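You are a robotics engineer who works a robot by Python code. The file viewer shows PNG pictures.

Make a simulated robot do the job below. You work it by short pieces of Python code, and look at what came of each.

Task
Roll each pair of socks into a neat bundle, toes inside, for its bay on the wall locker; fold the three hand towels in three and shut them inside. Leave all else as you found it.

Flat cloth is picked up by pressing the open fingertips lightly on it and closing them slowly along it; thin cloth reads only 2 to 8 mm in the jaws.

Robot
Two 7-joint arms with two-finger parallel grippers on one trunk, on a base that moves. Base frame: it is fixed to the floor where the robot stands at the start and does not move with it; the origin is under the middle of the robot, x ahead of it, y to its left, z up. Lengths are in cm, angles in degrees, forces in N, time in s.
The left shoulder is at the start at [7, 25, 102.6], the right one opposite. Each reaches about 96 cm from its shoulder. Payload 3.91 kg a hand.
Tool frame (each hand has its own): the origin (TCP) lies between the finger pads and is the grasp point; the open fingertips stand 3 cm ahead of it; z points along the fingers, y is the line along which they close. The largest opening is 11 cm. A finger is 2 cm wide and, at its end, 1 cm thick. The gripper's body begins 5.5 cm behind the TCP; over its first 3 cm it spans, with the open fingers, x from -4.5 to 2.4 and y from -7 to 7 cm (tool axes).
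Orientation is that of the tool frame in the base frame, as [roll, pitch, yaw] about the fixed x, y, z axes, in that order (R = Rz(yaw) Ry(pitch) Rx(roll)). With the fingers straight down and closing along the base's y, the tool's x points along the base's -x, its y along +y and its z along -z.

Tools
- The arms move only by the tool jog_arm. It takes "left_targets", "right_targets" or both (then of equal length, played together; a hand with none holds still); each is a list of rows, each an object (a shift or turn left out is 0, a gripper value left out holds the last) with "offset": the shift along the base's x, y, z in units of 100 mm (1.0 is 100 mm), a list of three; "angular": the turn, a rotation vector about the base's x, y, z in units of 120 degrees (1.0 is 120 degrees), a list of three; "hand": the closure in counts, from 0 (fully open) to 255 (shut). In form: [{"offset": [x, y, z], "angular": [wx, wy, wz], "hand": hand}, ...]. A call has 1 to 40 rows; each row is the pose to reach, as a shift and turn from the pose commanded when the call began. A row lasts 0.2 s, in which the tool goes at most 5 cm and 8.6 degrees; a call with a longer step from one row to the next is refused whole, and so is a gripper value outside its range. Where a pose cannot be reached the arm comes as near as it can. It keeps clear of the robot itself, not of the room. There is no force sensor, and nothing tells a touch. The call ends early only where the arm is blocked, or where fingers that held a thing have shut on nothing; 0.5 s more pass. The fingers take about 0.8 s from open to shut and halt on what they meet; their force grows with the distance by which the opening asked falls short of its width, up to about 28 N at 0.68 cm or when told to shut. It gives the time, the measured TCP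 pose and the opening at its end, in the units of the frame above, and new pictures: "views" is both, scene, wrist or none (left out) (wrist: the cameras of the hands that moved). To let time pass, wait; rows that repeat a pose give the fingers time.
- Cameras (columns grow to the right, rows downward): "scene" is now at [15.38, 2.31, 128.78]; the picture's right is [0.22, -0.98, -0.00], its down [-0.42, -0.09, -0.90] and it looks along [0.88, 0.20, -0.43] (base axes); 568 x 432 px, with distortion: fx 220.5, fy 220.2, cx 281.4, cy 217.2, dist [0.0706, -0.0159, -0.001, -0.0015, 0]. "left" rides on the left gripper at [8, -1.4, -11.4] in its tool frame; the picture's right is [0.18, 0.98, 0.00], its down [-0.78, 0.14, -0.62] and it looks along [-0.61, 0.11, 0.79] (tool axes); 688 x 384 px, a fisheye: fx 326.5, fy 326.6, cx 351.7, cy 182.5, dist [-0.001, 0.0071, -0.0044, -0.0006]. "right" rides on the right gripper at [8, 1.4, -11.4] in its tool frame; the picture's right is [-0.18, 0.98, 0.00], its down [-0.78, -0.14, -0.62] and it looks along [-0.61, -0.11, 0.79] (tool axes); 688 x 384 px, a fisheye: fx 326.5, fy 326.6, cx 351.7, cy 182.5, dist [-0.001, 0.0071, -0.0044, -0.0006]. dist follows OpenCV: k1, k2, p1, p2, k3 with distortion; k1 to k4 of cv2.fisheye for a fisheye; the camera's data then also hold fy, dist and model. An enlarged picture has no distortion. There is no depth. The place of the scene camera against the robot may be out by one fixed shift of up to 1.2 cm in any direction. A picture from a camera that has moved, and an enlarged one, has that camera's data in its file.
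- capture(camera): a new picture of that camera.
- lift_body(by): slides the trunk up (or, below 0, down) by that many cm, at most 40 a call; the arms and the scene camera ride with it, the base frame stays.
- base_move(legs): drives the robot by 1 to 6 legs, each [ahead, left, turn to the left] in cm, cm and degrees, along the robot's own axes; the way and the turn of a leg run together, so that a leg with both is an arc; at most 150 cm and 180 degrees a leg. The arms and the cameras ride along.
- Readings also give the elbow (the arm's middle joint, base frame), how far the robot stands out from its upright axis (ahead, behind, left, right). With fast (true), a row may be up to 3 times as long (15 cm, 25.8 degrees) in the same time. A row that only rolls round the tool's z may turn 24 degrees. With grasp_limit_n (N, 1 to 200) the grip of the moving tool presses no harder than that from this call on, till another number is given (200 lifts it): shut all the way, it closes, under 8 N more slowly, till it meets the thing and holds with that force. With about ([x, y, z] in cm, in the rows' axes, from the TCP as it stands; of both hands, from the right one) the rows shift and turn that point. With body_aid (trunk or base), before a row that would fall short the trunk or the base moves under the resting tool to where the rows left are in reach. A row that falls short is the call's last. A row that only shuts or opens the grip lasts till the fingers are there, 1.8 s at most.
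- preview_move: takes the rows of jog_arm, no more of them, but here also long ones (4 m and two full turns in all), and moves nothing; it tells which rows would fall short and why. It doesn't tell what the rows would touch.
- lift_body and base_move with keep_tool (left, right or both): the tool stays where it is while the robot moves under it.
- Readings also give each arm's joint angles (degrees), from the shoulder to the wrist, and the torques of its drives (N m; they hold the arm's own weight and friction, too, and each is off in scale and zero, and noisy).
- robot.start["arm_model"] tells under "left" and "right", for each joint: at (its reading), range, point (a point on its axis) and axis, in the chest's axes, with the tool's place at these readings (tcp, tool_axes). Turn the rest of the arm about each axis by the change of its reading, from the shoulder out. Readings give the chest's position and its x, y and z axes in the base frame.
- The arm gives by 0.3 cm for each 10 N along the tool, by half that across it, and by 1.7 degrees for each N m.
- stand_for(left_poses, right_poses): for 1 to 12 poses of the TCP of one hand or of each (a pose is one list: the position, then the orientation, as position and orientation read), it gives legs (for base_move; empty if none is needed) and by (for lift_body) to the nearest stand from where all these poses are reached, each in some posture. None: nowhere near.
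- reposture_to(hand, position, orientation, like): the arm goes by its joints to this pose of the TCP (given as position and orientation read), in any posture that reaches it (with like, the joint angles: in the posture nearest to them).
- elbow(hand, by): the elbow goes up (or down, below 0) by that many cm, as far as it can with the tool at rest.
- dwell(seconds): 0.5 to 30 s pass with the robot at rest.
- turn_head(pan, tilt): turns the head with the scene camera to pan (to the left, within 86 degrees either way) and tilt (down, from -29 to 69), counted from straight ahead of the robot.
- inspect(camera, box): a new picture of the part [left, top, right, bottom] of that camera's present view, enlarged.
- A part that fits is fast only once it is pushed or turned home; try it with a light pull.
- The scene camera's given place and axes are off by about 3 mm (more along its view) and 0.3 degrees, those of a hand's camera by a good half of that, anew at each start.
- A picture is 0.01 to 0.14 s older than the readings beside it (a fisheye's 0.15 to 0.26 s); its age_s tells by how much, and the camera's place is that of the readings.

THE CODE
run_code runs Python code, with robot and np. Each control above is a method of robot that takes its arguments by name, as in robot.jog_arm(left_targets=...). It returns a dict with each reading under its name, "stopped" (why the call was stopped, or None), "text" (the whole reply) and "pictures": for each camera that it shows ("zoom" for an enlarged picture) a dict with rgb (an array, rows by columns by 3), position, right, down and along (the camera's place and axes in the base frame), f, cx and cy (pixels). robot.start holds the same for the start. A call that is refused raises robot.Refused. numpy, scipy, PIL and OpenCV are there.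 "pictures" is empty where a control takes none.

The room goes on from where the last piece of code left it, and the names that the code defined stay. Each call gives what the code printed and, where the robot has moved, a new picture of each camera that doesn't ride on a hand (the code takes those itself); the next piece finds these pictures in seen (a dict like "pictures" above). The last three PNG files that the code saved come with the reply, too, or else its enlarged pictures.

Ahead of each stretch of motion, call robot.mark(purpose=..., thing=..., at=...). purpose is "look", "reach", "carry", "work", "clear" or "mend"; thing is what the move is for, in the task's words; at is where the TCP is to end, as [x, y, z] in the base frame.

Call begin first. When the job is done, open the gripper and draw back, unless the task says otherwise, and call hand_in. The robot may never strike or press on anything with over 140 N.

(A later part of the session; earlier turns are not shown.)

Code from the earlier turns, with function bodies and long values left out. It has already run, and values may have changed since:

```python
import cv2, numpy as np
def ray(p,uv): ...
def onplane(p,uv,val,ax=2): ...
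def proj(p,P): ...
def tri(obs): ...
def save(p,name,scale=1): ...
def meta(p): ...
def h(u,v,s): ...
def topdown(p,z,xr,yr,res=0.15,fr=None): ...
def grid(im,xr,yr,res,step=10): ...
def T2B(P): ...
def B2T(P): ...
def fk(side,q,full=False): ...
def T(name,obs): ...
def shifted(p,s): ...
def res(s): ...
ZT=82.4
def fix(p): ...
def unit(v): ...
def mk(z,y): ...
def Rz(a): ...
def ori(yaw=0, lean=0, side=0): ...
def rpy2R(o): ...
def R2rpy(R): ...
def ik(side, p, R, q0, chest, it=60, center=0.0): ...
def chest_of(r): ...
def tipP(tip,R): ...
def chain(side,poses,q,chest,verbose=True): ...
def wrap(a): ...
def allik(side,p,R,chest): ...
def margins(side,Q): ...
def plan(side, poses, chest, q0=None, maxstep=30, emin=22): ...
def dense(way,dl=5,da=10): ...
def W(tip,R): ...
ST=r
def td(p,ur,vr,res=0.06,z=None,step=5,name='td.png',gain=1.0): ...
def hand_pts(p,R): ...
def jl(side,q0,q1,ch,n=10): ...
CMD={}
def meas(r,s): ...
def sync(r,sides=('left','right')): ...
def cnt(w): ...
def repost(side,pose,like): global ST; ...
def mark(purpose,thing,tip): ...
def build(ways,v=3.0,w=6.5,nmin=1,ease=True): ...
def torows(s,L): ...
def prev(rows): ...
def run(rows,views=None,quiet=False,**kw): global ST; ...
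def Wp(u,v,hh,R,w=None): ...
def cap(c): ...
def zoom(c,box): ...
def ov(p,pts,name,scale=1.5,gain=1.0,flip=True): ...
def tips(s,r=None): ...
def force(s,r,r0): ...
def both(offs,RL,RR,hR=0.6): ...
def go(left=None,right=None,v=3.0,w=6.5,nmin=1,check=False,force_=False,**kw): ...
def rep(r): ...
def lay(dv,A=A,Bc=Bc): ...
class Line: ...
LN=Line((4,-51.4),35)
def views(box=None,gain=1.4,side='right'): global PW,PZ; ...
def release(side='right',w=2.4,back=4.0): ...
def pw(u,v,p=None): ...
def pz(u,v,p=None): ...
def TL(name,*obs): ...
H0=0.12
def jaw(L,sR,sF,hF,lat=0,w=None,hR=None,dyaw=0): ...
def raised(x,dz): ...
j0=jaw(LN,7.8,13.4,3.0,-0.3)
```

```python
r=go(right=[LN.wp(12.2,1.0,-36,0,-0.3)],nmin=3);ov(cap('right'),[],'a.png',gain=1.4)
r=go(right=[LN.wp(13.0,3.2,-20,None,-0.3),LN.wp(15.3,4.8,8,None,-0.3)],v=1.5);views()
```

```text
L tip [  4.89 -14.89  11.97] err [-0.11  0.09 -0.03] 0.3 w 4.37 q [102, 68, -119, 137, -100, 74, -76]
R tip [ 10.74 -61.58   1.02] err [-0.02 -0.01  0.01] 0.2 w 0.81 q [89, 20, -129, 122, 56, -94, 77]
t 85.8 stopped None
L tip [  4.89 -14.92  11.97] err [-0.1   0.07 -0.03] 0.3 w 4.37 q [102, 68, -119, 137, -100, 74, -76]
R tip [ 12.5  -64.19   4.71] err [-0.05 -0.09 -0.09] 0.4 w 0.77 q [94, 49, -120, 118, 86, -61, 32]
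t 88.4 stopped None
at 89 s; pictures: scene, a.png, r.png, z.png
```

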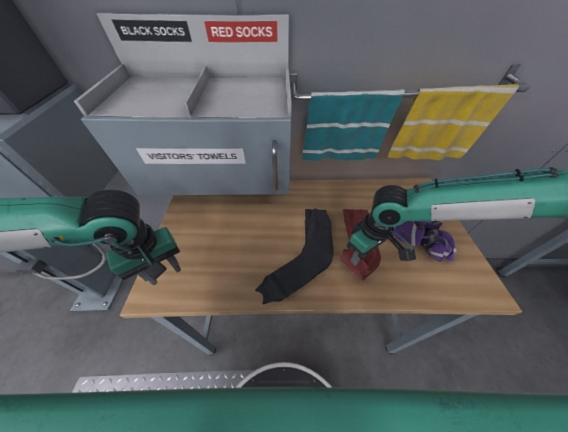

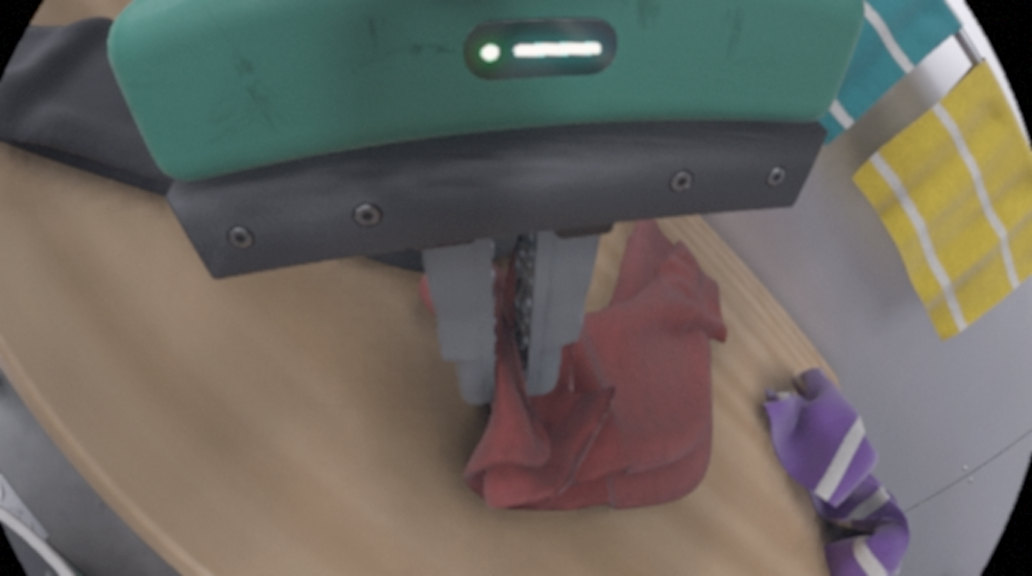

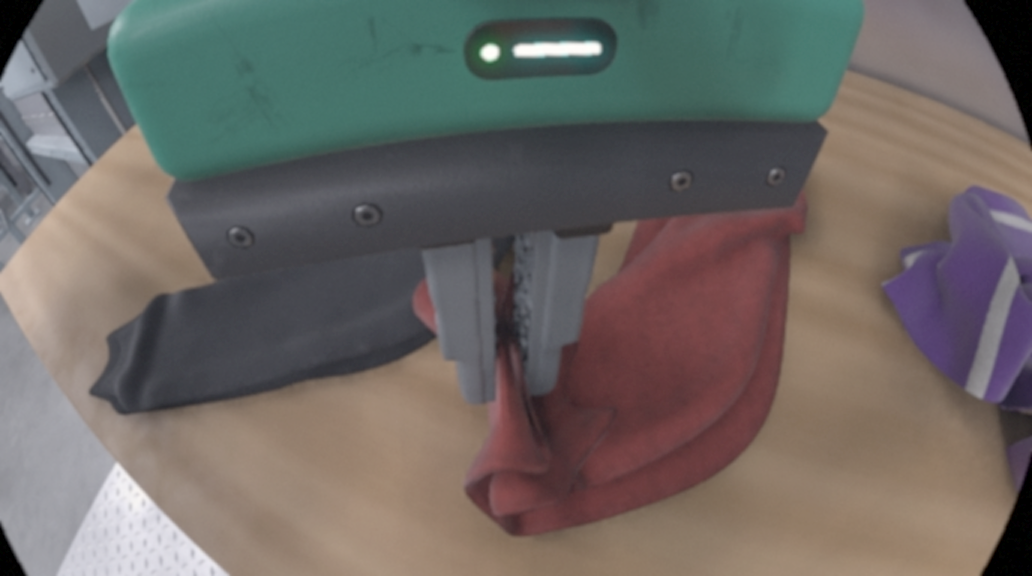

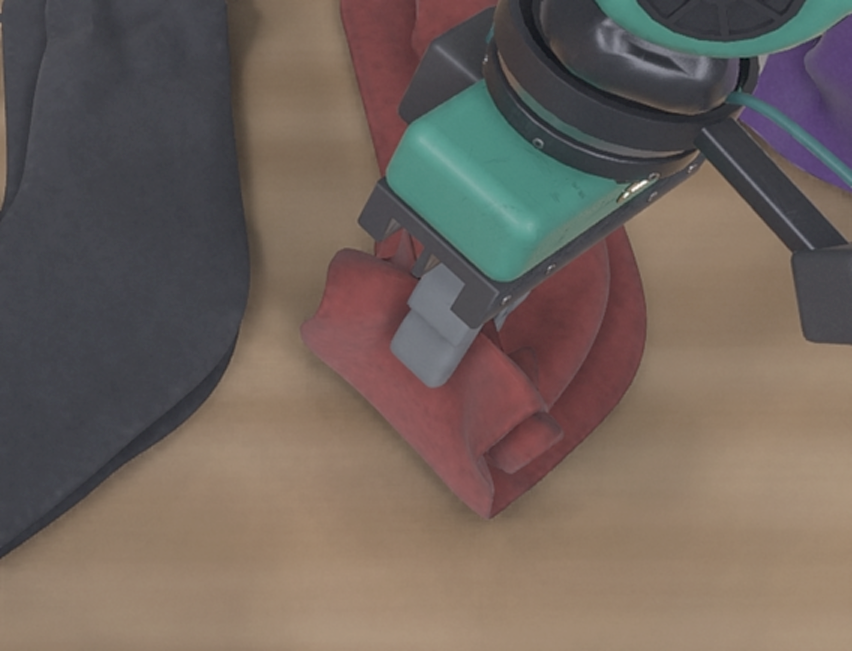

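```python
r=go(right=[LN.wp(17.8,4.6,30,None,0,5),LN.wp(19.6,3.0,48,None,0.3,10)],v=1.5);ov(cap('right'),[],'a.png',gain=1.4)
r=go(right=release(w=2.8,back=4.5)+[LN.wp(19,10,0,6,0,20)],nmin=[2,2,1],v=2.5);views([320,215,410,290])
```

```text
L tip [  4.91 -14.92  11.97] err [-0.09  0.07 -0.03] 0.3 w 4.37 q [102, 68, -119, 137, -100, 74, -76]
R tip [ 15.48 -67.3    2.91] err [-0.02 -0.03 -0.09] 0.4 w 0.76 q [79, 50, -109, 86, 133, -76, -24]
t 91.4 stopped None
L tip [  4.9  -14.91  11.97] err [-0.1   0.08 -0.03] 0.3 w 4.37 q [102, 68, -119, 137, -100, 74, -76]
R tip [ 14.94 -66.94   9.96] err [ 0.03  0.02 -0.04] 0.5 w 5.96 q [100, 51, -117, 120, 85, -71, 13]
t 95.4 stopped None
at 95 s; pictures: scene, a.png, r.png, z.png
```

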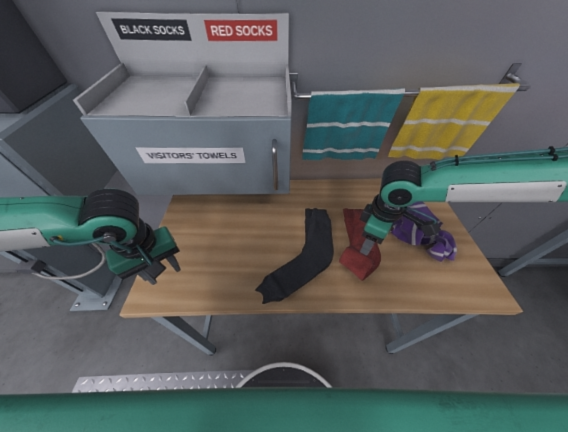

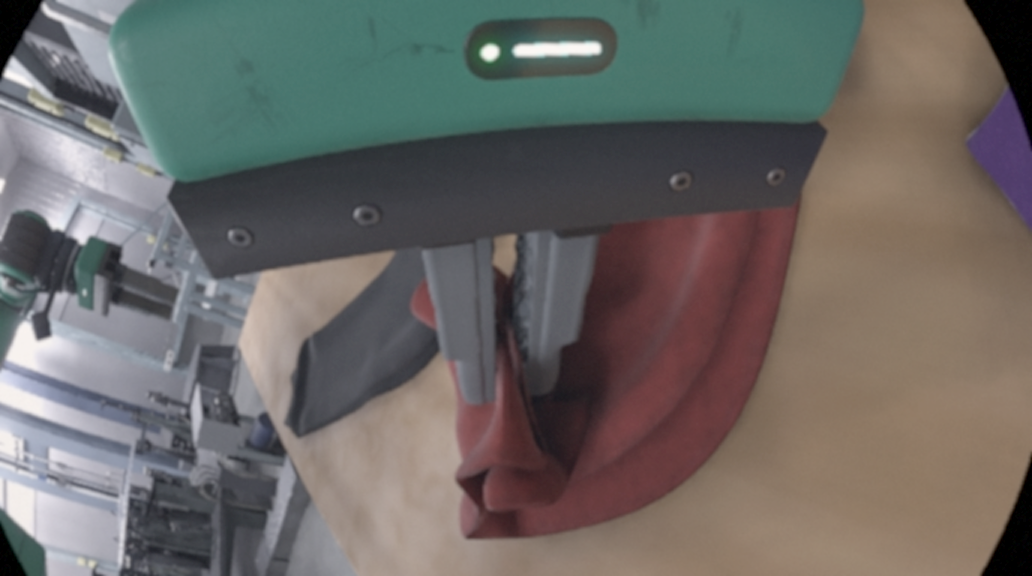

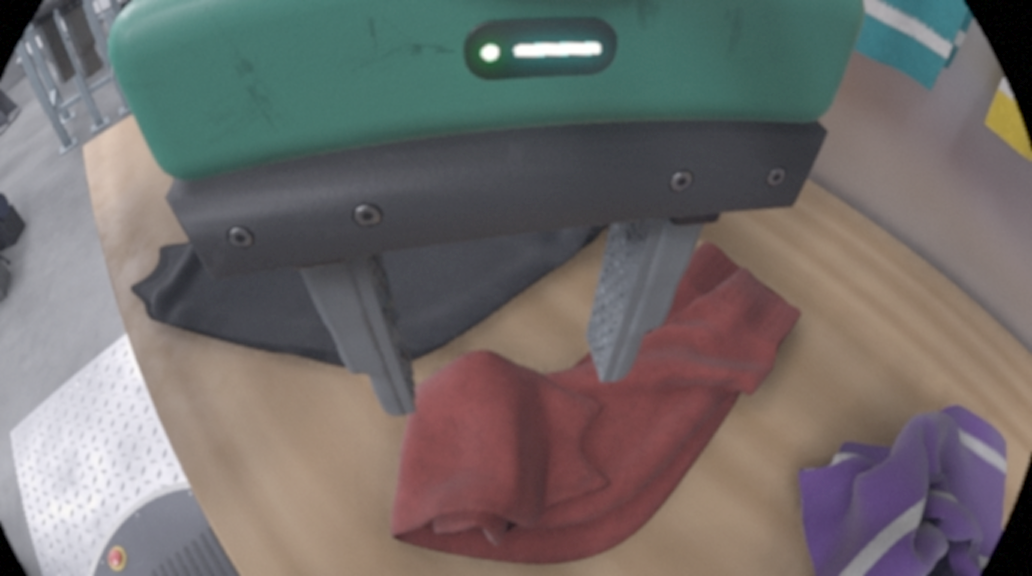

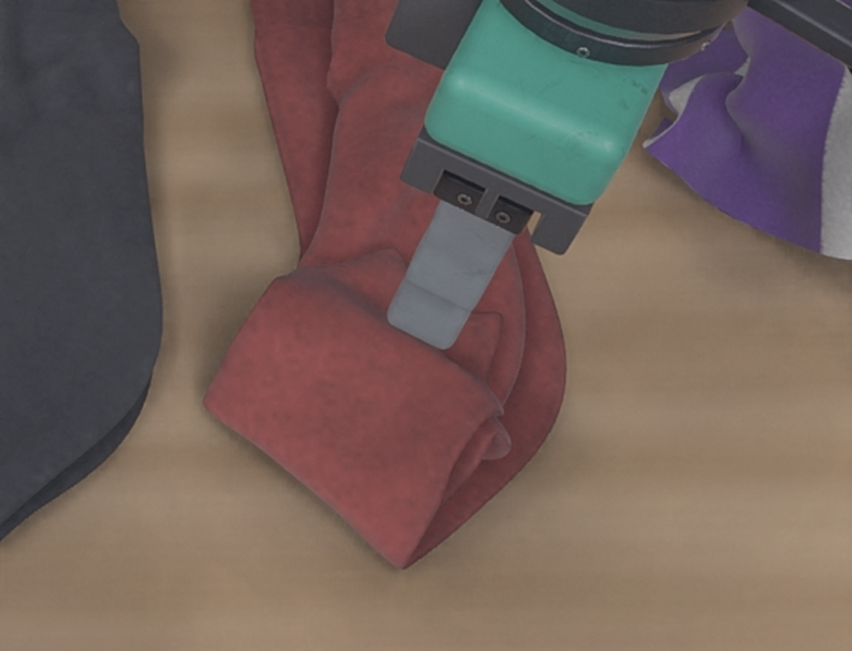

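```python
TL('rear near',pw(394,536),pz(401,568));TL('front far',pw(488,352),pz(280,277));TL('toe near',pw(607,483),pz(498,313));TL('toe far',pw(601,404),pz(394,248));TL('front near',pw(530,522),pz(500,412));
td(PZ,(4,32),(-80,-52),0.035,z=ZT+1.0,gain=1.5);td(PW,(4,40),(-80,-52),0.04,z=ZT+1.0,gain=1.5,name='td2.png');
```

```text
rear near [  8.5 -66.   82.3] loc [14.6 -4.8 -0.1] [0.19, 0.19]
front far [ 17.9 -63.1  85.8] loc [17.5  4.7  3.4] [0.14, 0.14]
toe near [ 17.8 -71.6  83.3] loc [24.5 -0.3  0.9] [0.1, 0.1]
toe far [ 20.9 -68.5  83.2] loc [23.7  4.   0.8] [0.23, 0.23]
front near [ 13.5 -70.3  83.8] loc [21.  -3.   1.4] [0.2, 0.2]
at 95 s; pictures: td.png, td2.png
```

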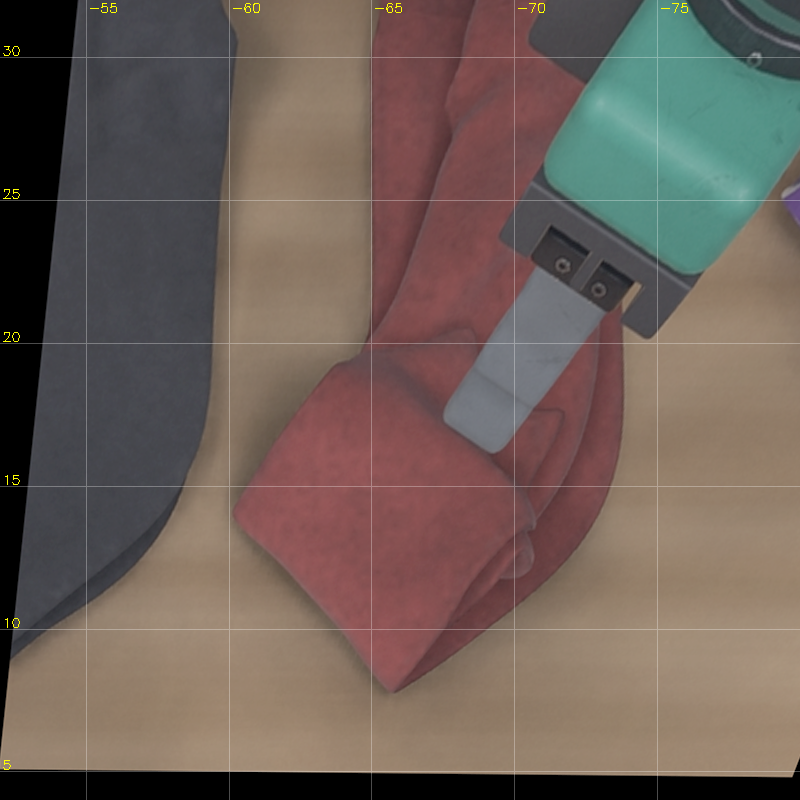

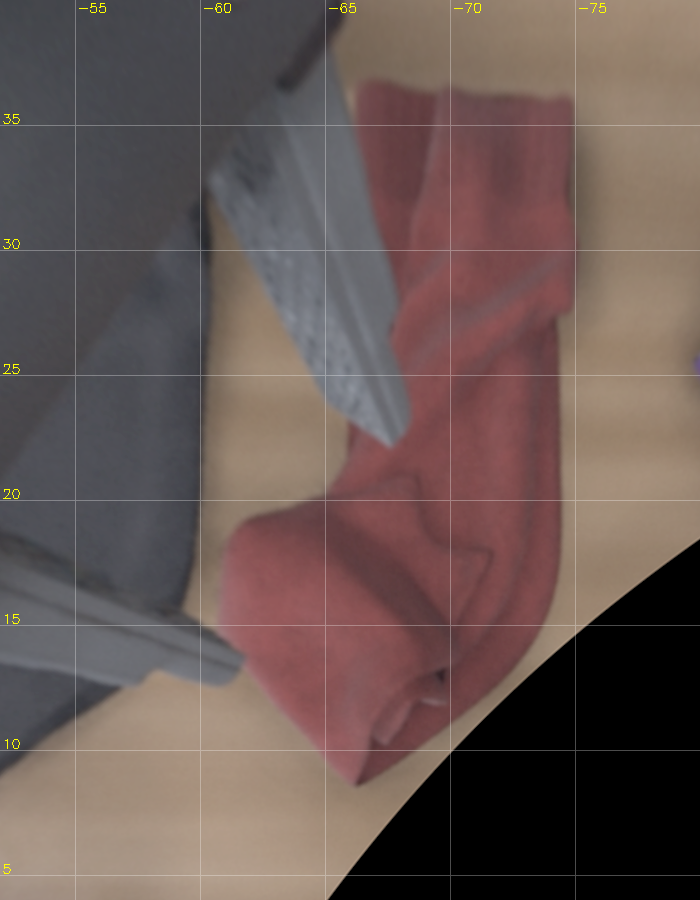

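```python
LN=Line((11.1,-63.0),45)
j0=jaw(LN,-1.2,5.2,3.8)
mark('work','red socks (roll)',(16,-69.7,ZT+6))
r=go(right=[raised(j0,2.5),j0],v=[2.5,1.2]);ov(cap('right'),[],'a.png',gain=1.4)
r=go(right=[jaw(LN,1.0,5.0,3.1),jaw(LN,2.6,4.9,2.4),LN.wp(3.8,1.2,-38,0)],nmin=[3,2,3]);views()
```

```text
L tip [  4.89 -14.9   11.97] err [-0.11  0.08 -0.03] 0.3 w 4.37 q [102, 68, -119, 137, -100, 74, -76]
R tip [ 12.49 -64.43   2.09] err [-0.03 -0.02 -0.09] 0.2 w 7.25 q [89, 34, -125, 126, 50, -84, 57]
t 97.4 stopped None
L tip [  4.88 -14.91  11.97] err [-0.11  0.08 -0.03] 0.3 w 4.37 q [102, 68, -119, 137, -100, 74, -76]
R tip [ 13.73 -65.73   1.12] err [-0.07 -0.04 -0.09] 0.4 w 0.38 q [87, 30, -128, 124, 42, -94, 61]
t 100.3 stopped None
at 100 s; pictures: scene, a.png, r.png, z.png
```

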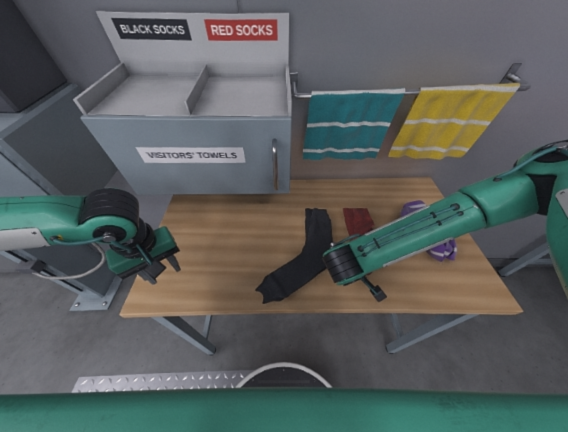

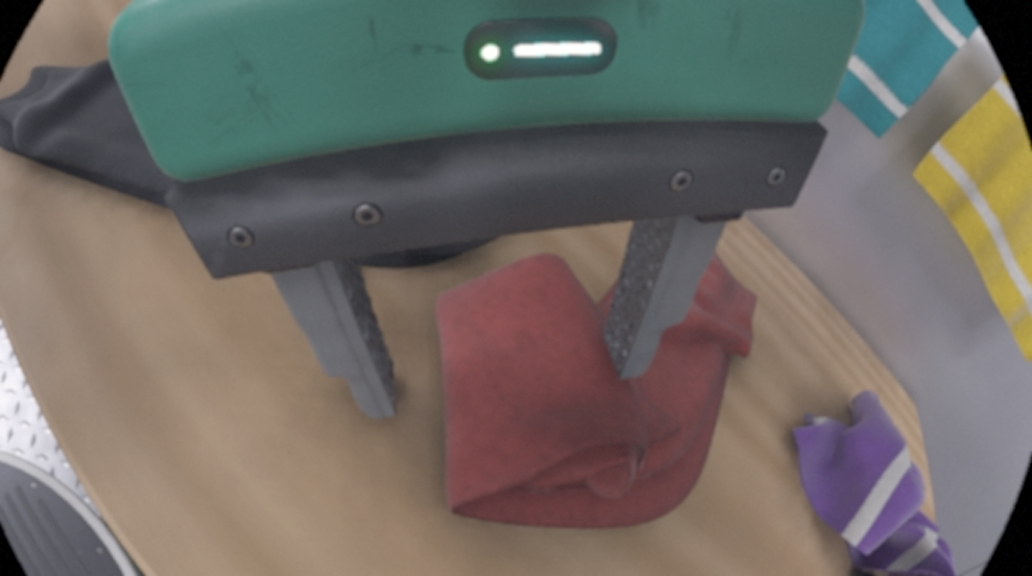

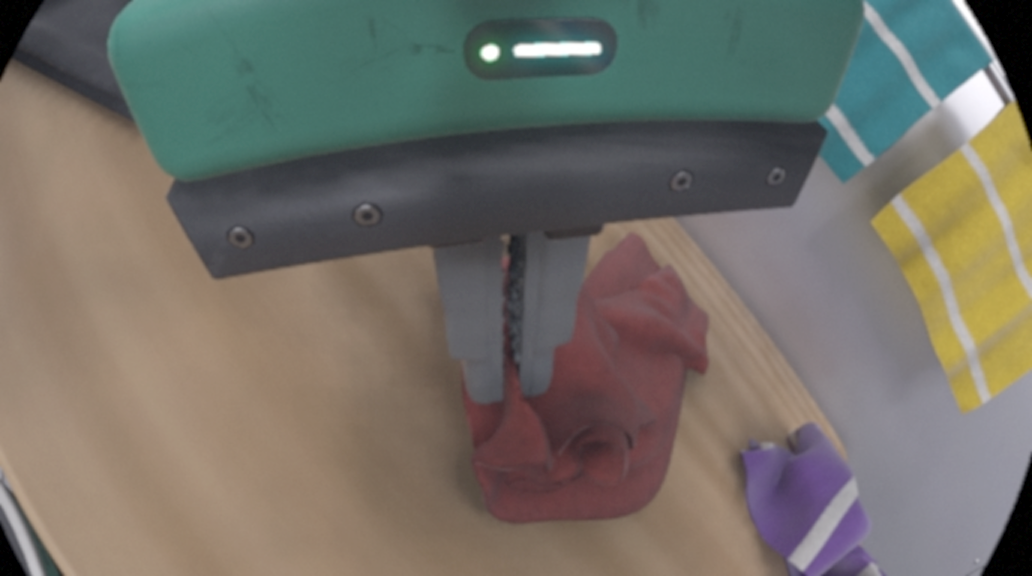

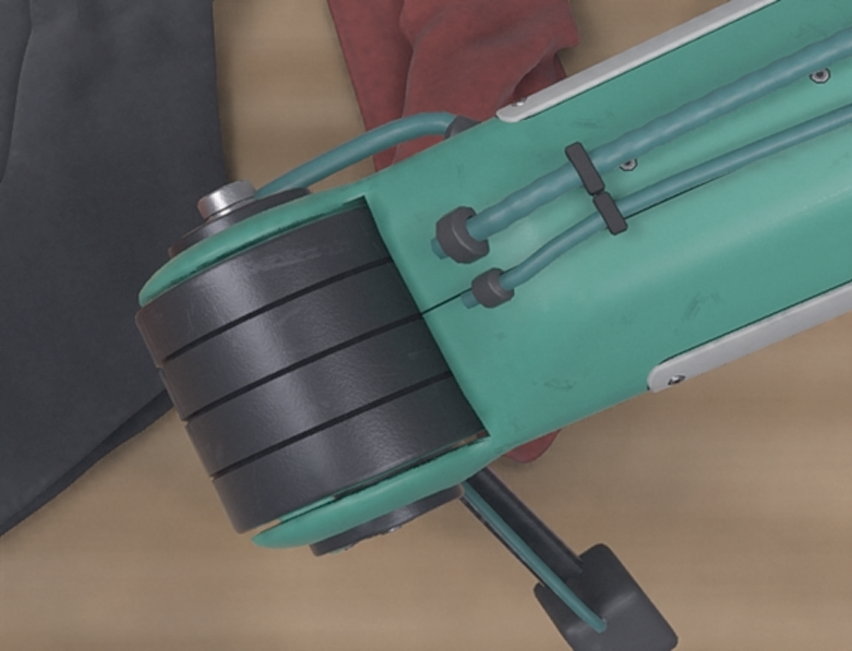

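```python
Zr=zoom('right',[220,10,420,170]); ov(Zr,[],'r.png',1.3,gain=1.7)
```

```text
at 100 s; pictures: r.png
```

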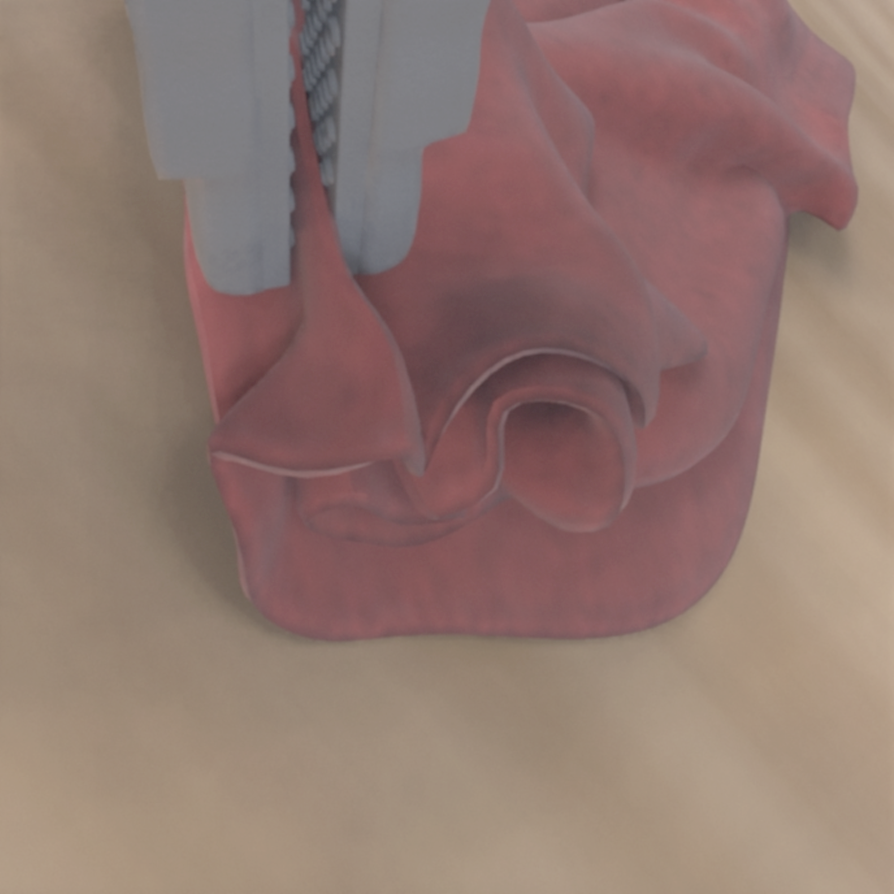

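```python
mark('mend','red socks (regrip the roll)',LN.wp(4,5,-20)[0])
r=go(right=[LN.wp(5.0,3.0,-25)],v=1.0);Zr=zoom('right',[220,10,420,170]); ov(Zr,[],'a.png',1.3,gain=1.7)
```

```text
L tip [  4.87 -14.94  11.98] err [-0.13  0.05 -0.02] 0.3 w 4.37 q [102, 68, -119, 137, -100, 74, -76]
R tip [ 14.65 -66.61   2.98] err [-0.   -0.08 -0.02] 0.4 w 0.36 q [91, 39, -124, 124, 52, -81, 50]
t 101.4 stopped None
at 102 s; pictures: scene, a.png
```

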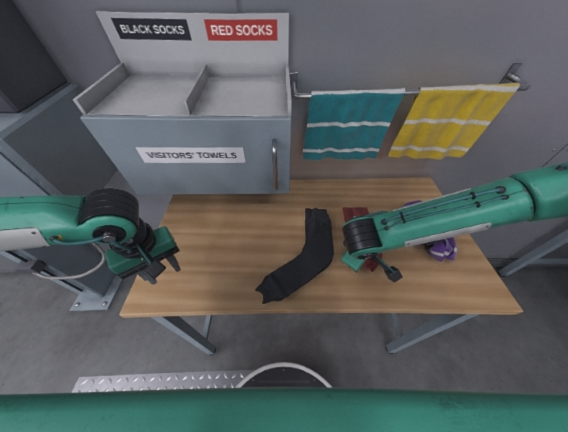

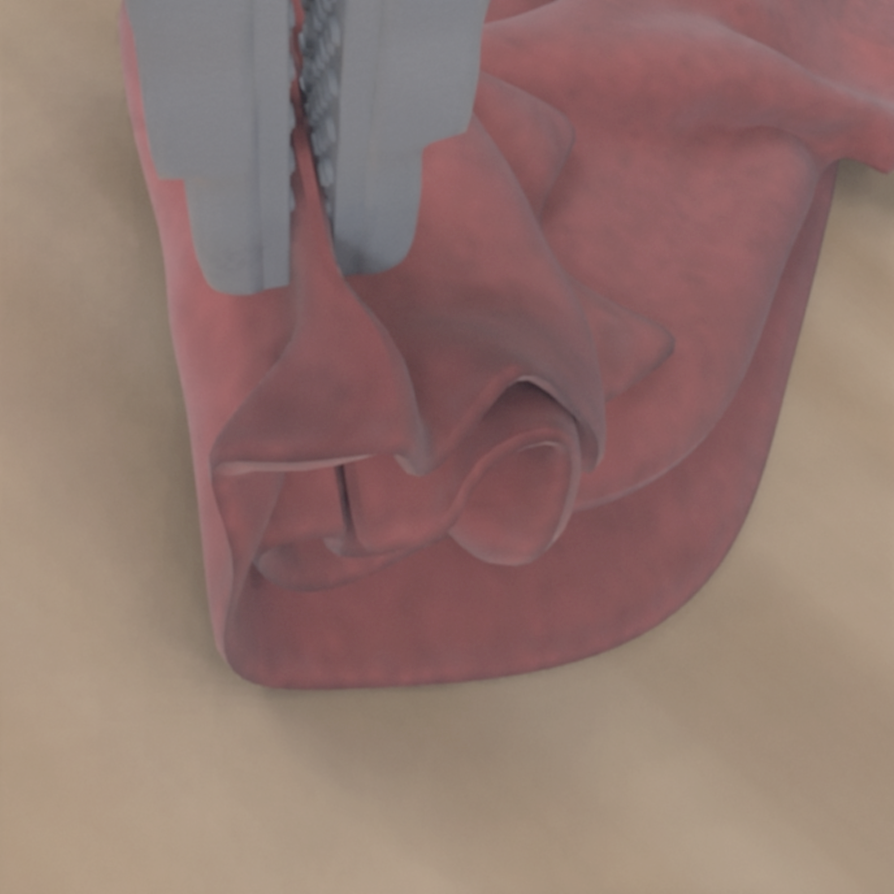

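```python
r=go(right=[LN.wp(5.0,3.4,-22,1.8),LN.wp(4.8,6.2,-18,4),LN.wp(5.5,6.5,-15,8.5)],v=1.5,nmin=2);views([320,215,410,290])
Zr=zoom('right',[200,0,440,180]); ov(Zr,[],'a.png',1.3,gain=1.7)
```

```text
L tip [  4.89 -14.94  11.97] err [-0.11  0.04 -0.03] 0.3 w 4.37 q [102, 68, -119, 137, -100, 74, -76]
R tip [ 14.99 -66.95   6.5 ] err [-0.02 -0.06 -0.01] 0.5 w 8.46 q [96, 45, -120, 124, 65, -76, 39]
t 103.0 stopped None
at 103 s; pictures: scene, r.png, z.png, a.png
```

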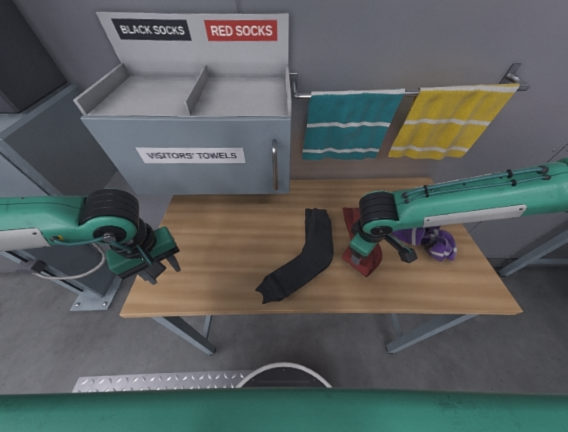

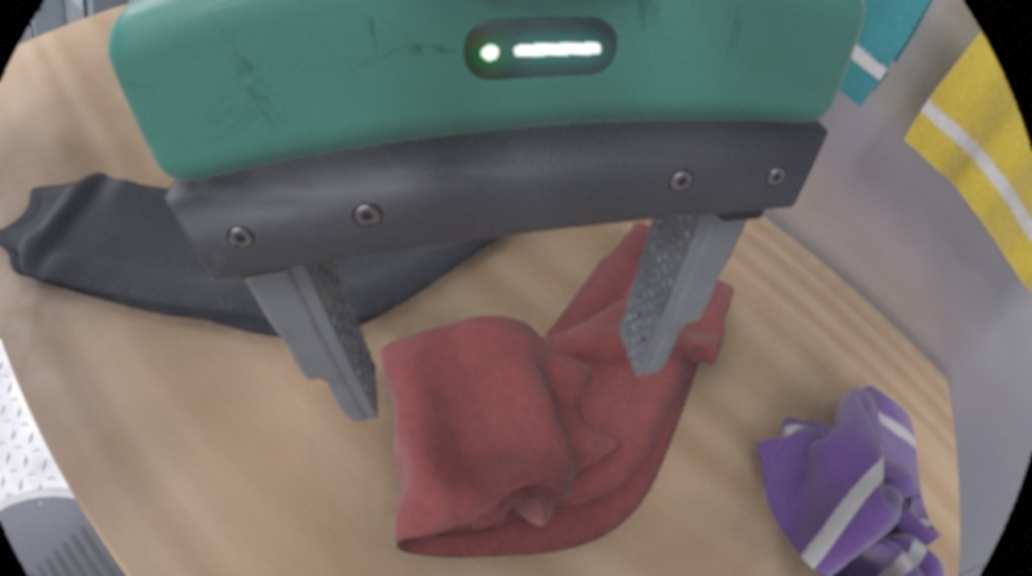

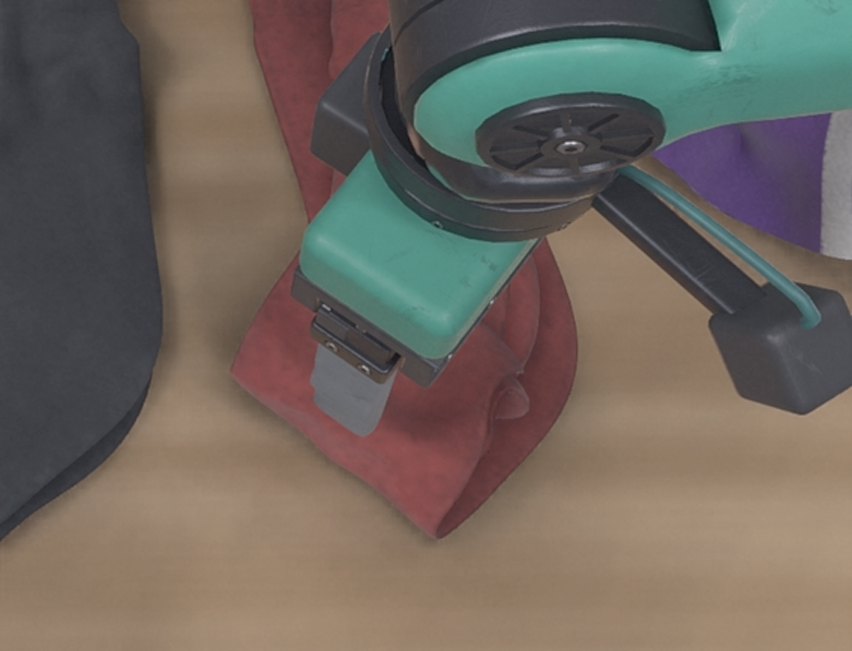

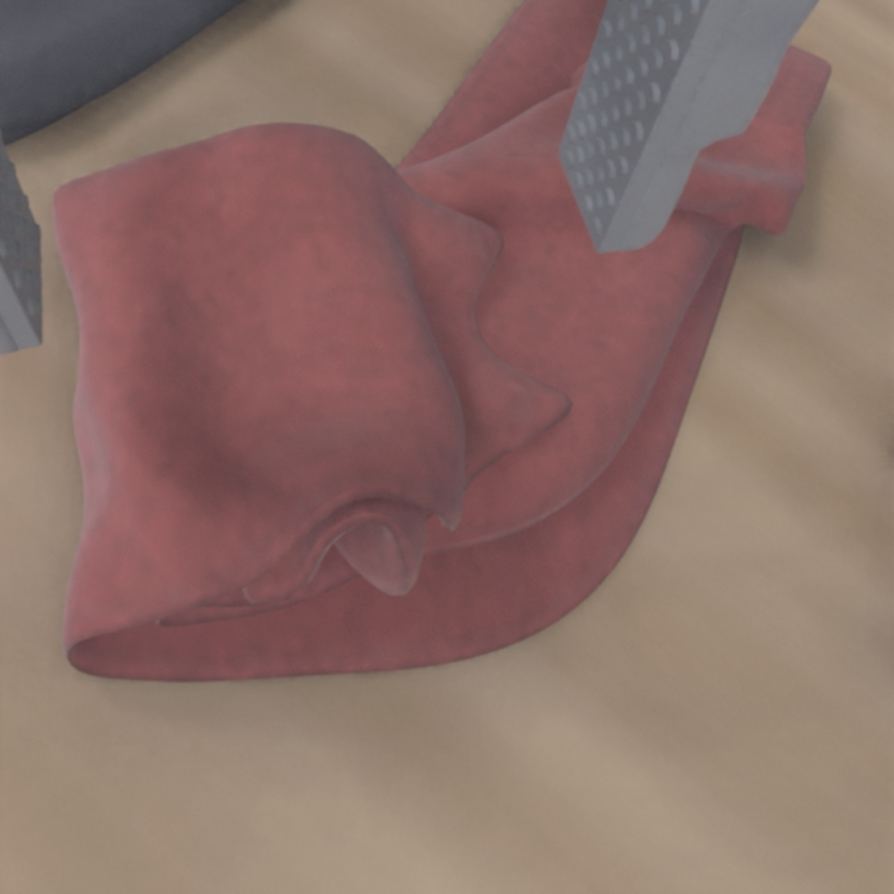

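```python
TL('rear near',pw(398,543),pz(439,538));TL('rear far',pw(383,350),pz(231,372));TL('inner tip',pw(543,525),pz(529,410));
td(PZ,(4,32),(-80,-52),0.035,z=ZT+1.0,gain=1.5);td(PW,(4,40),(-80,-52),0.04,z=ZT+2.0,gain=1.5,name='td2.png');
```

```text
rear near [  9.7 -67.7  82.1] loc [ 2.3 -4.3 -0.3] [0.25, 0.25]
rear far [ 15.6 -61.4  83.3] loc [2.1 4.3 0.9] [0.28, 0.28]
inner tip [ 14.  -71.9  82.9] loc [ 8.3 -4.2  0.5] [0.14, 0.14]
at 103 s; pictures: td.png, td2.png
```

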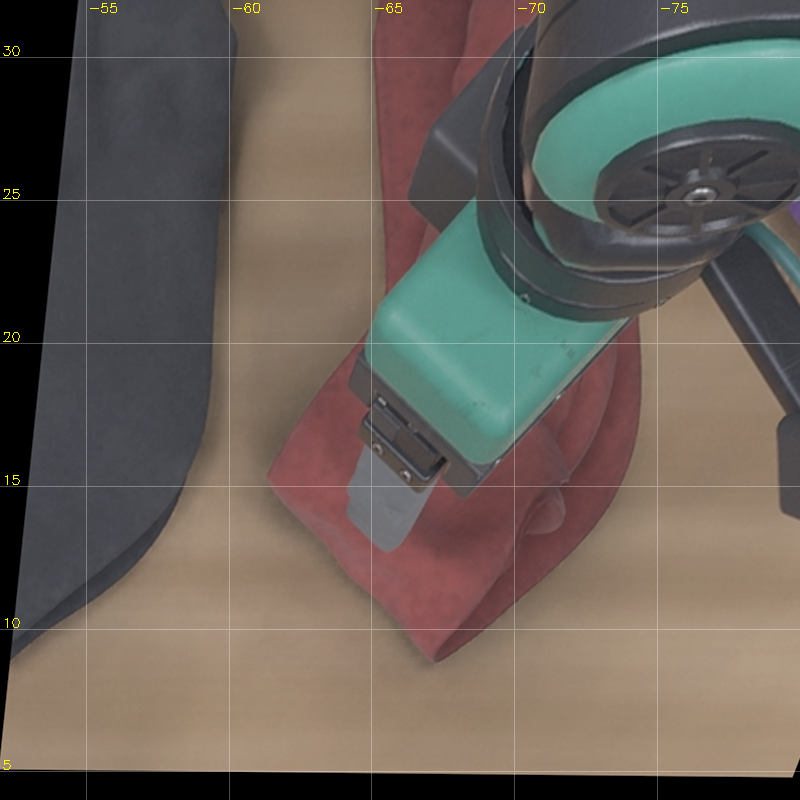

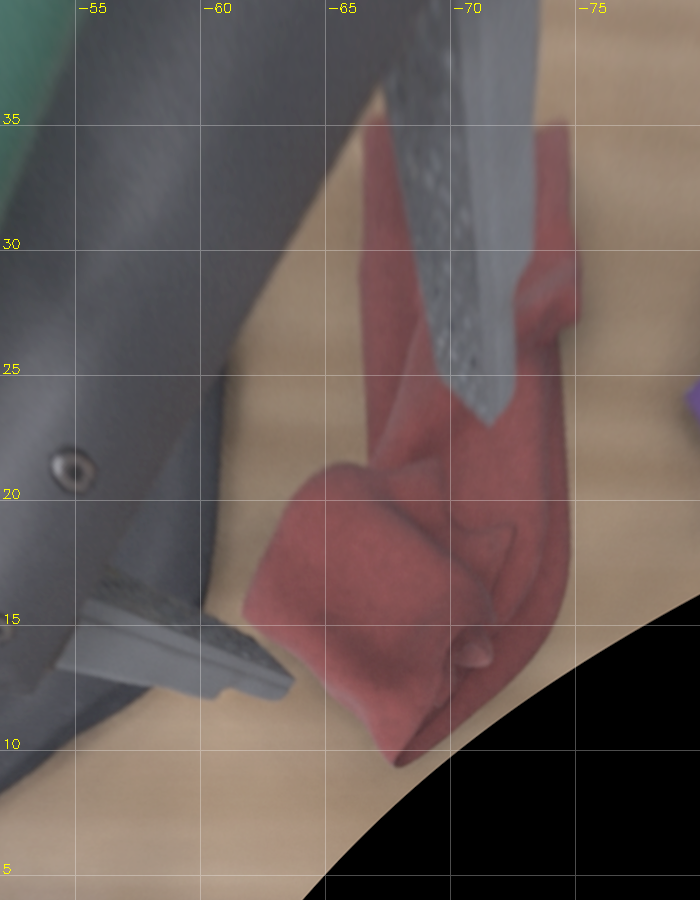

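```python
H0=-0.12
j0=jaw(LN,0.6,8.8,2.6)
mark('work','red socks (roll)',(16,-69.7,ZT+6))
r=go(right=[raised(j0,1.5),j0],v=[2.5,0.9]);Zr=zoom('right',[200,0,440,180]); ov(Zr,[],'a.png',1.1,gain=1.7)
r=go(right=[jaw(LN,3.0,8.6,2.4),jaw(LN,4.6,8.4,2.2)],nmin=[3,2]);Zr=zoom('right',[200,0,440,180]); ov(Zr,[],'b.png',1.1,gain=1.7)
```

```text
L tip [  4.89 -14.92  11.97] err [-0.1   0.07 -0.03] 0.3 w 4.37 q [102, 68, -119, 137, -100, 74, -76]
R tip [ 14.45 -66.41   1.33] err [ 0.03 -0.1  -0.05] 0.2 w 8.46 q [90, 42, -122, 122, 58, -74, 43]
t 104.3 stopped None
L tip [  4.88 -14.91  11.97] err [-0.11  0.08 -0.03] 0.3 w 4.37 q [102, 68, -119, 137, -100, 74, -76]
R tip [ 15.71 -67.67   1.23] err [ 0.01 -0.08 -0.03] 0.3 w 4.27 q [90, 39, -125, 122, 50, -80, 49]
t 105.8 stopped None
at 106 s; pictures: scene, a.png, b.png
```

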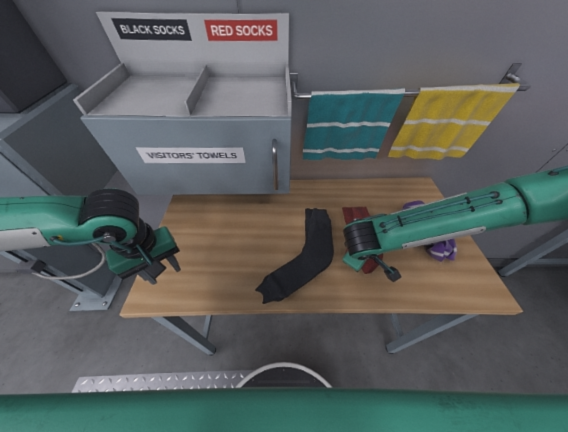

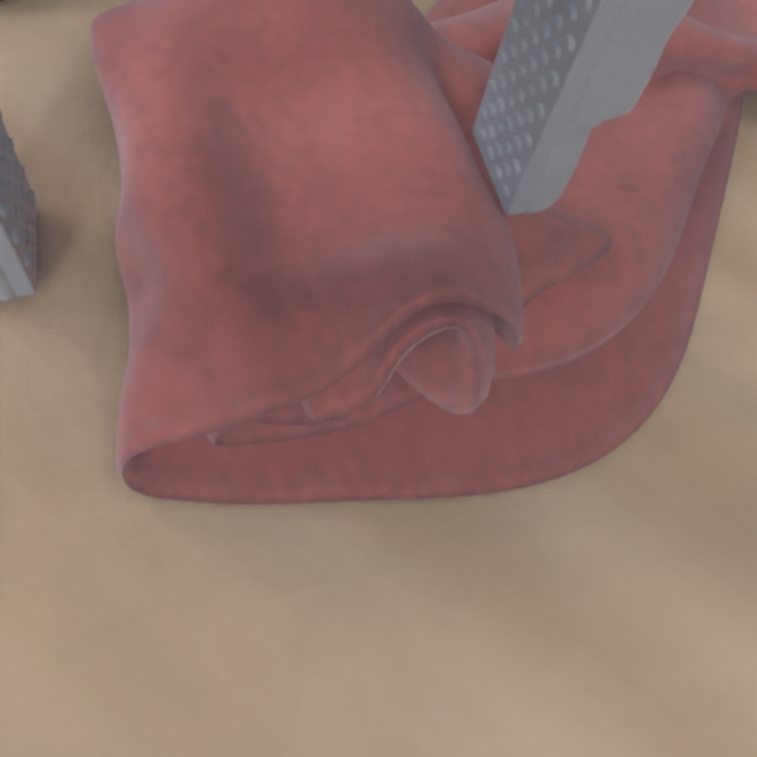

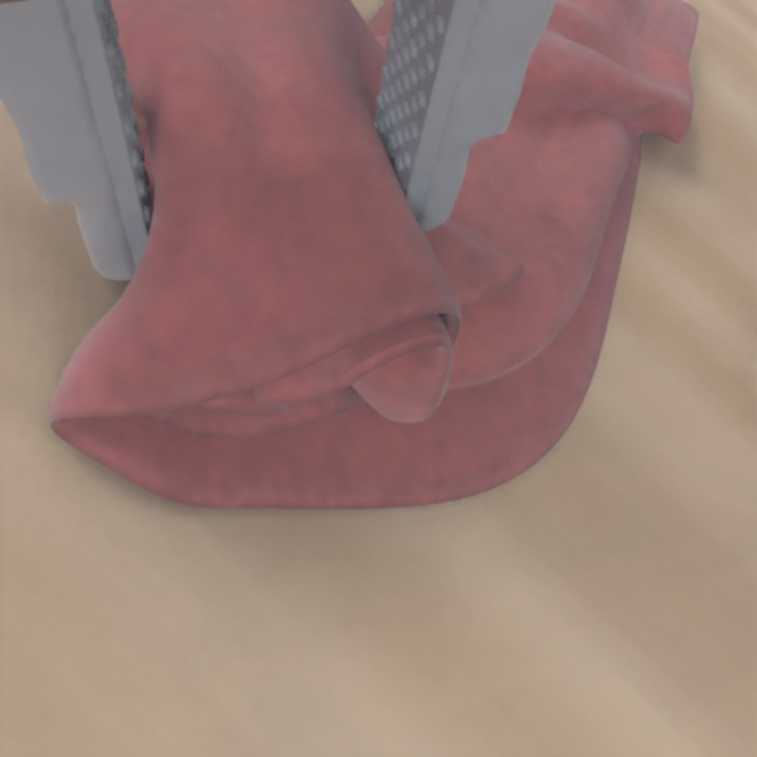

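```python
r=go(right=[jaw(LN,5.8,7.9,1.8),LN.wp(6.8,1.0,-33,0)],nmin=[2,3],grasp_limit_n=14);Zr=zoom('right',[200,0,440,180]); ov(Zr,[],'a.png',1.1,gain=1.7)
```

```text
L tip [  4.9  -14.91  11.97] err [-0.1   0.08 -0.03] 0.3 w 4.37 q [102, 68, -119, 137, -100, 74, -76]
R tip [ 15.93 -67.9    0.94] err [ 0.01 -0.09 -0.07] 0.3 w 1.24 q [87, 37, -126, 122, 44, -87, 53]
t 107.5 stopped None
at 108 s; pictures: scene, a.png
```

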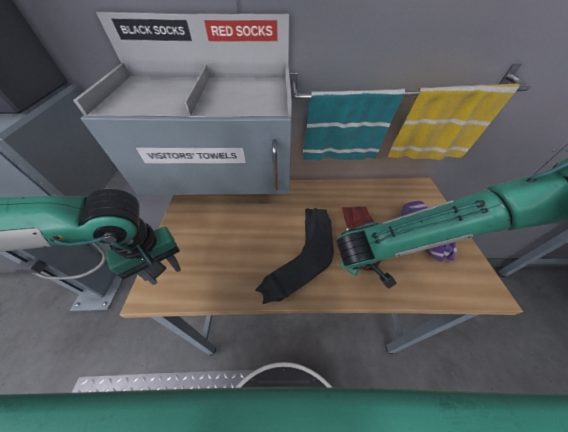

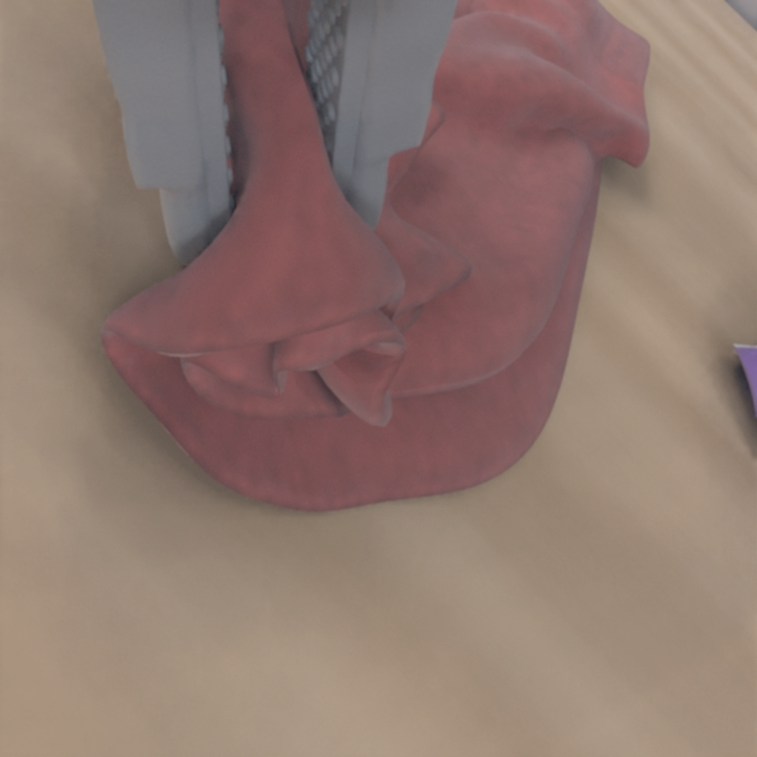

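```python
r=go(right=[Wp(16.4,-68.8,3.6,ori(56,0,-18)),Wp(13,-69.8,4.8,ori(76,0,-5)),Wp(6.5,-70,4.6,ori(88,0,5))],v=1.6);views([320,205,420,310])
Zr=zoom('right',[200,0,440,180]); ov(Zr,[],'a.png',1.1,gain=1.7)
```

```text
L tip [  4.87 -14.92  11.98] err [-0.13  0.07 -0.02] 0.3 w 4.37 q [102, 68, -119, 137, -100, 74, -76]
R tip [  6.56 -70.04   4.53] err [ 0.05 -0.05 -0.07] 0.3 w 1.04 q [96, 58, -124, 128, 79, -67, -18]
t 110.9 stopped None
at 111 s; pictures: scene, r.png, z.png, a.png
```

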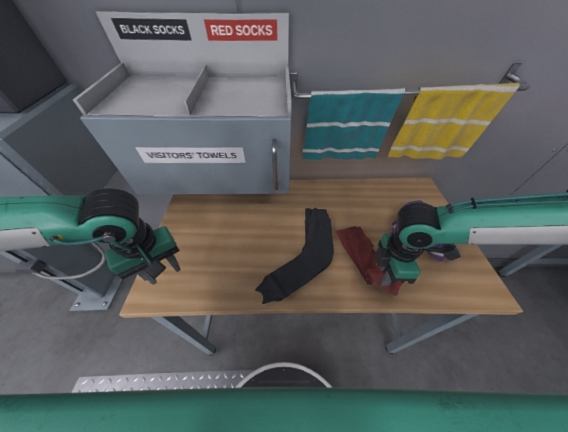

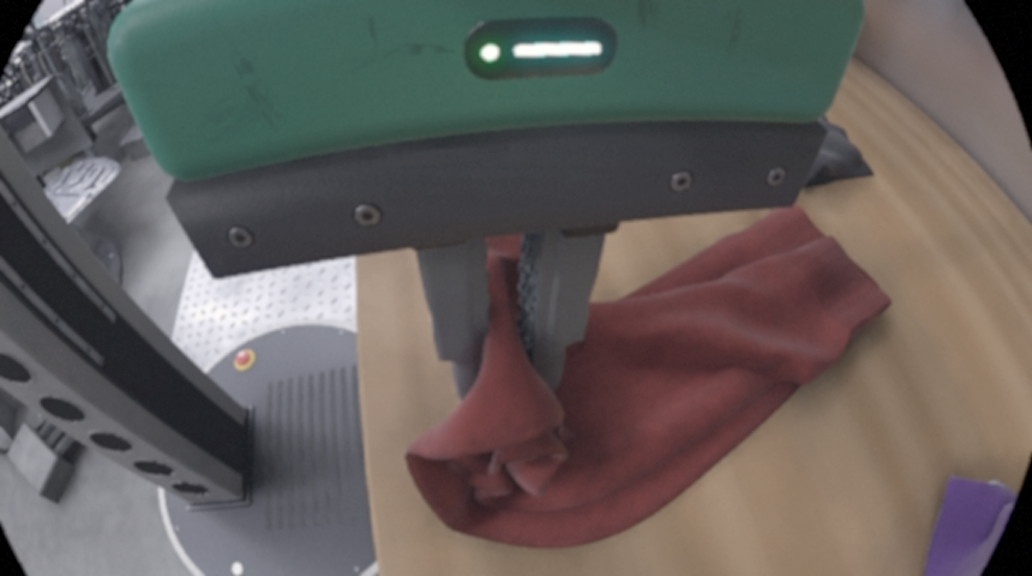

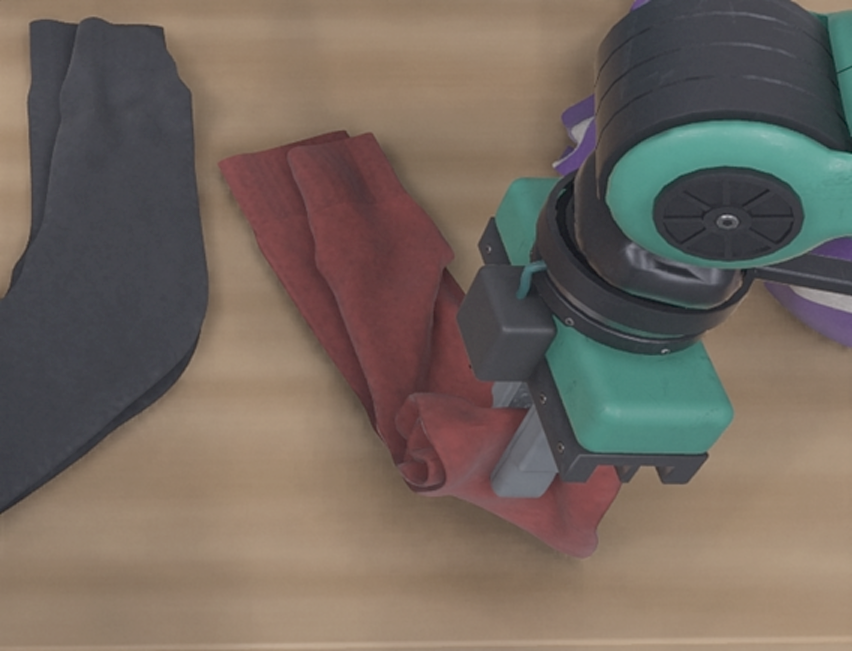

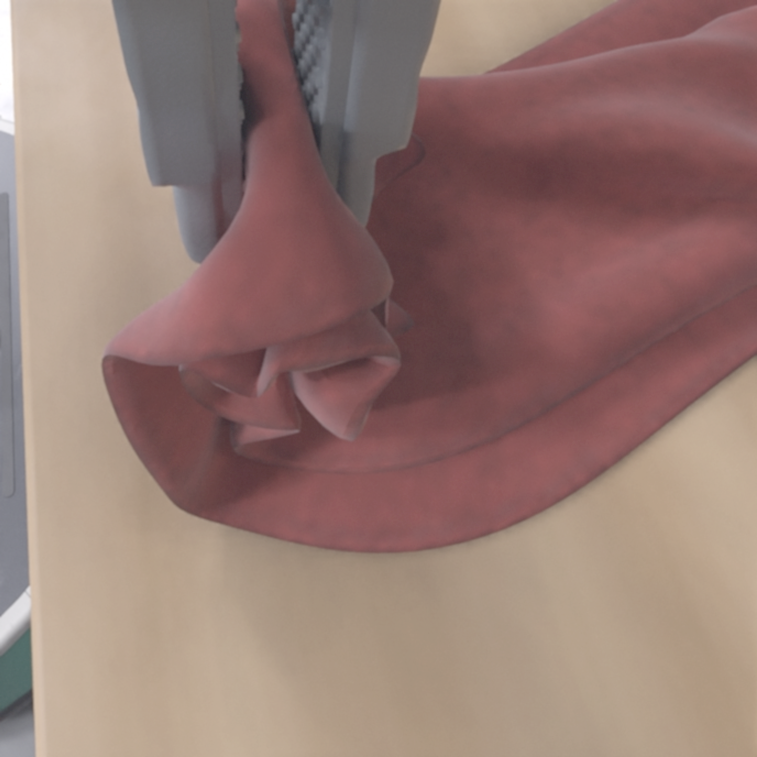

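```python
rep(ST);PZ=zoom('scene',[320,205,420,310]);td(PZ,(0,32),(-82,-52),0.035,z=ZT+0.6,gain=1.5);td(cap('right'),(0,32),(-82,-52),0.035,z=ZT+0.6,gain=1.5,name='td2.png');
```

```text
L tip [  4.87 -14.92  11.98] err [-0.13  0.07 -0.02] 0.3 w 4.37 q [102, 68, -119, 137, -100, 74, -76]
R tip [  6.56 -70.04   4.53] err [ 0.05 -0.05 -0.07] 0.3 w 1.04 q [96, 58, -124, 128, 79, -67, -18]
t 110.9 stopped None
at 111 s; pictures: td.png, td2.png
```

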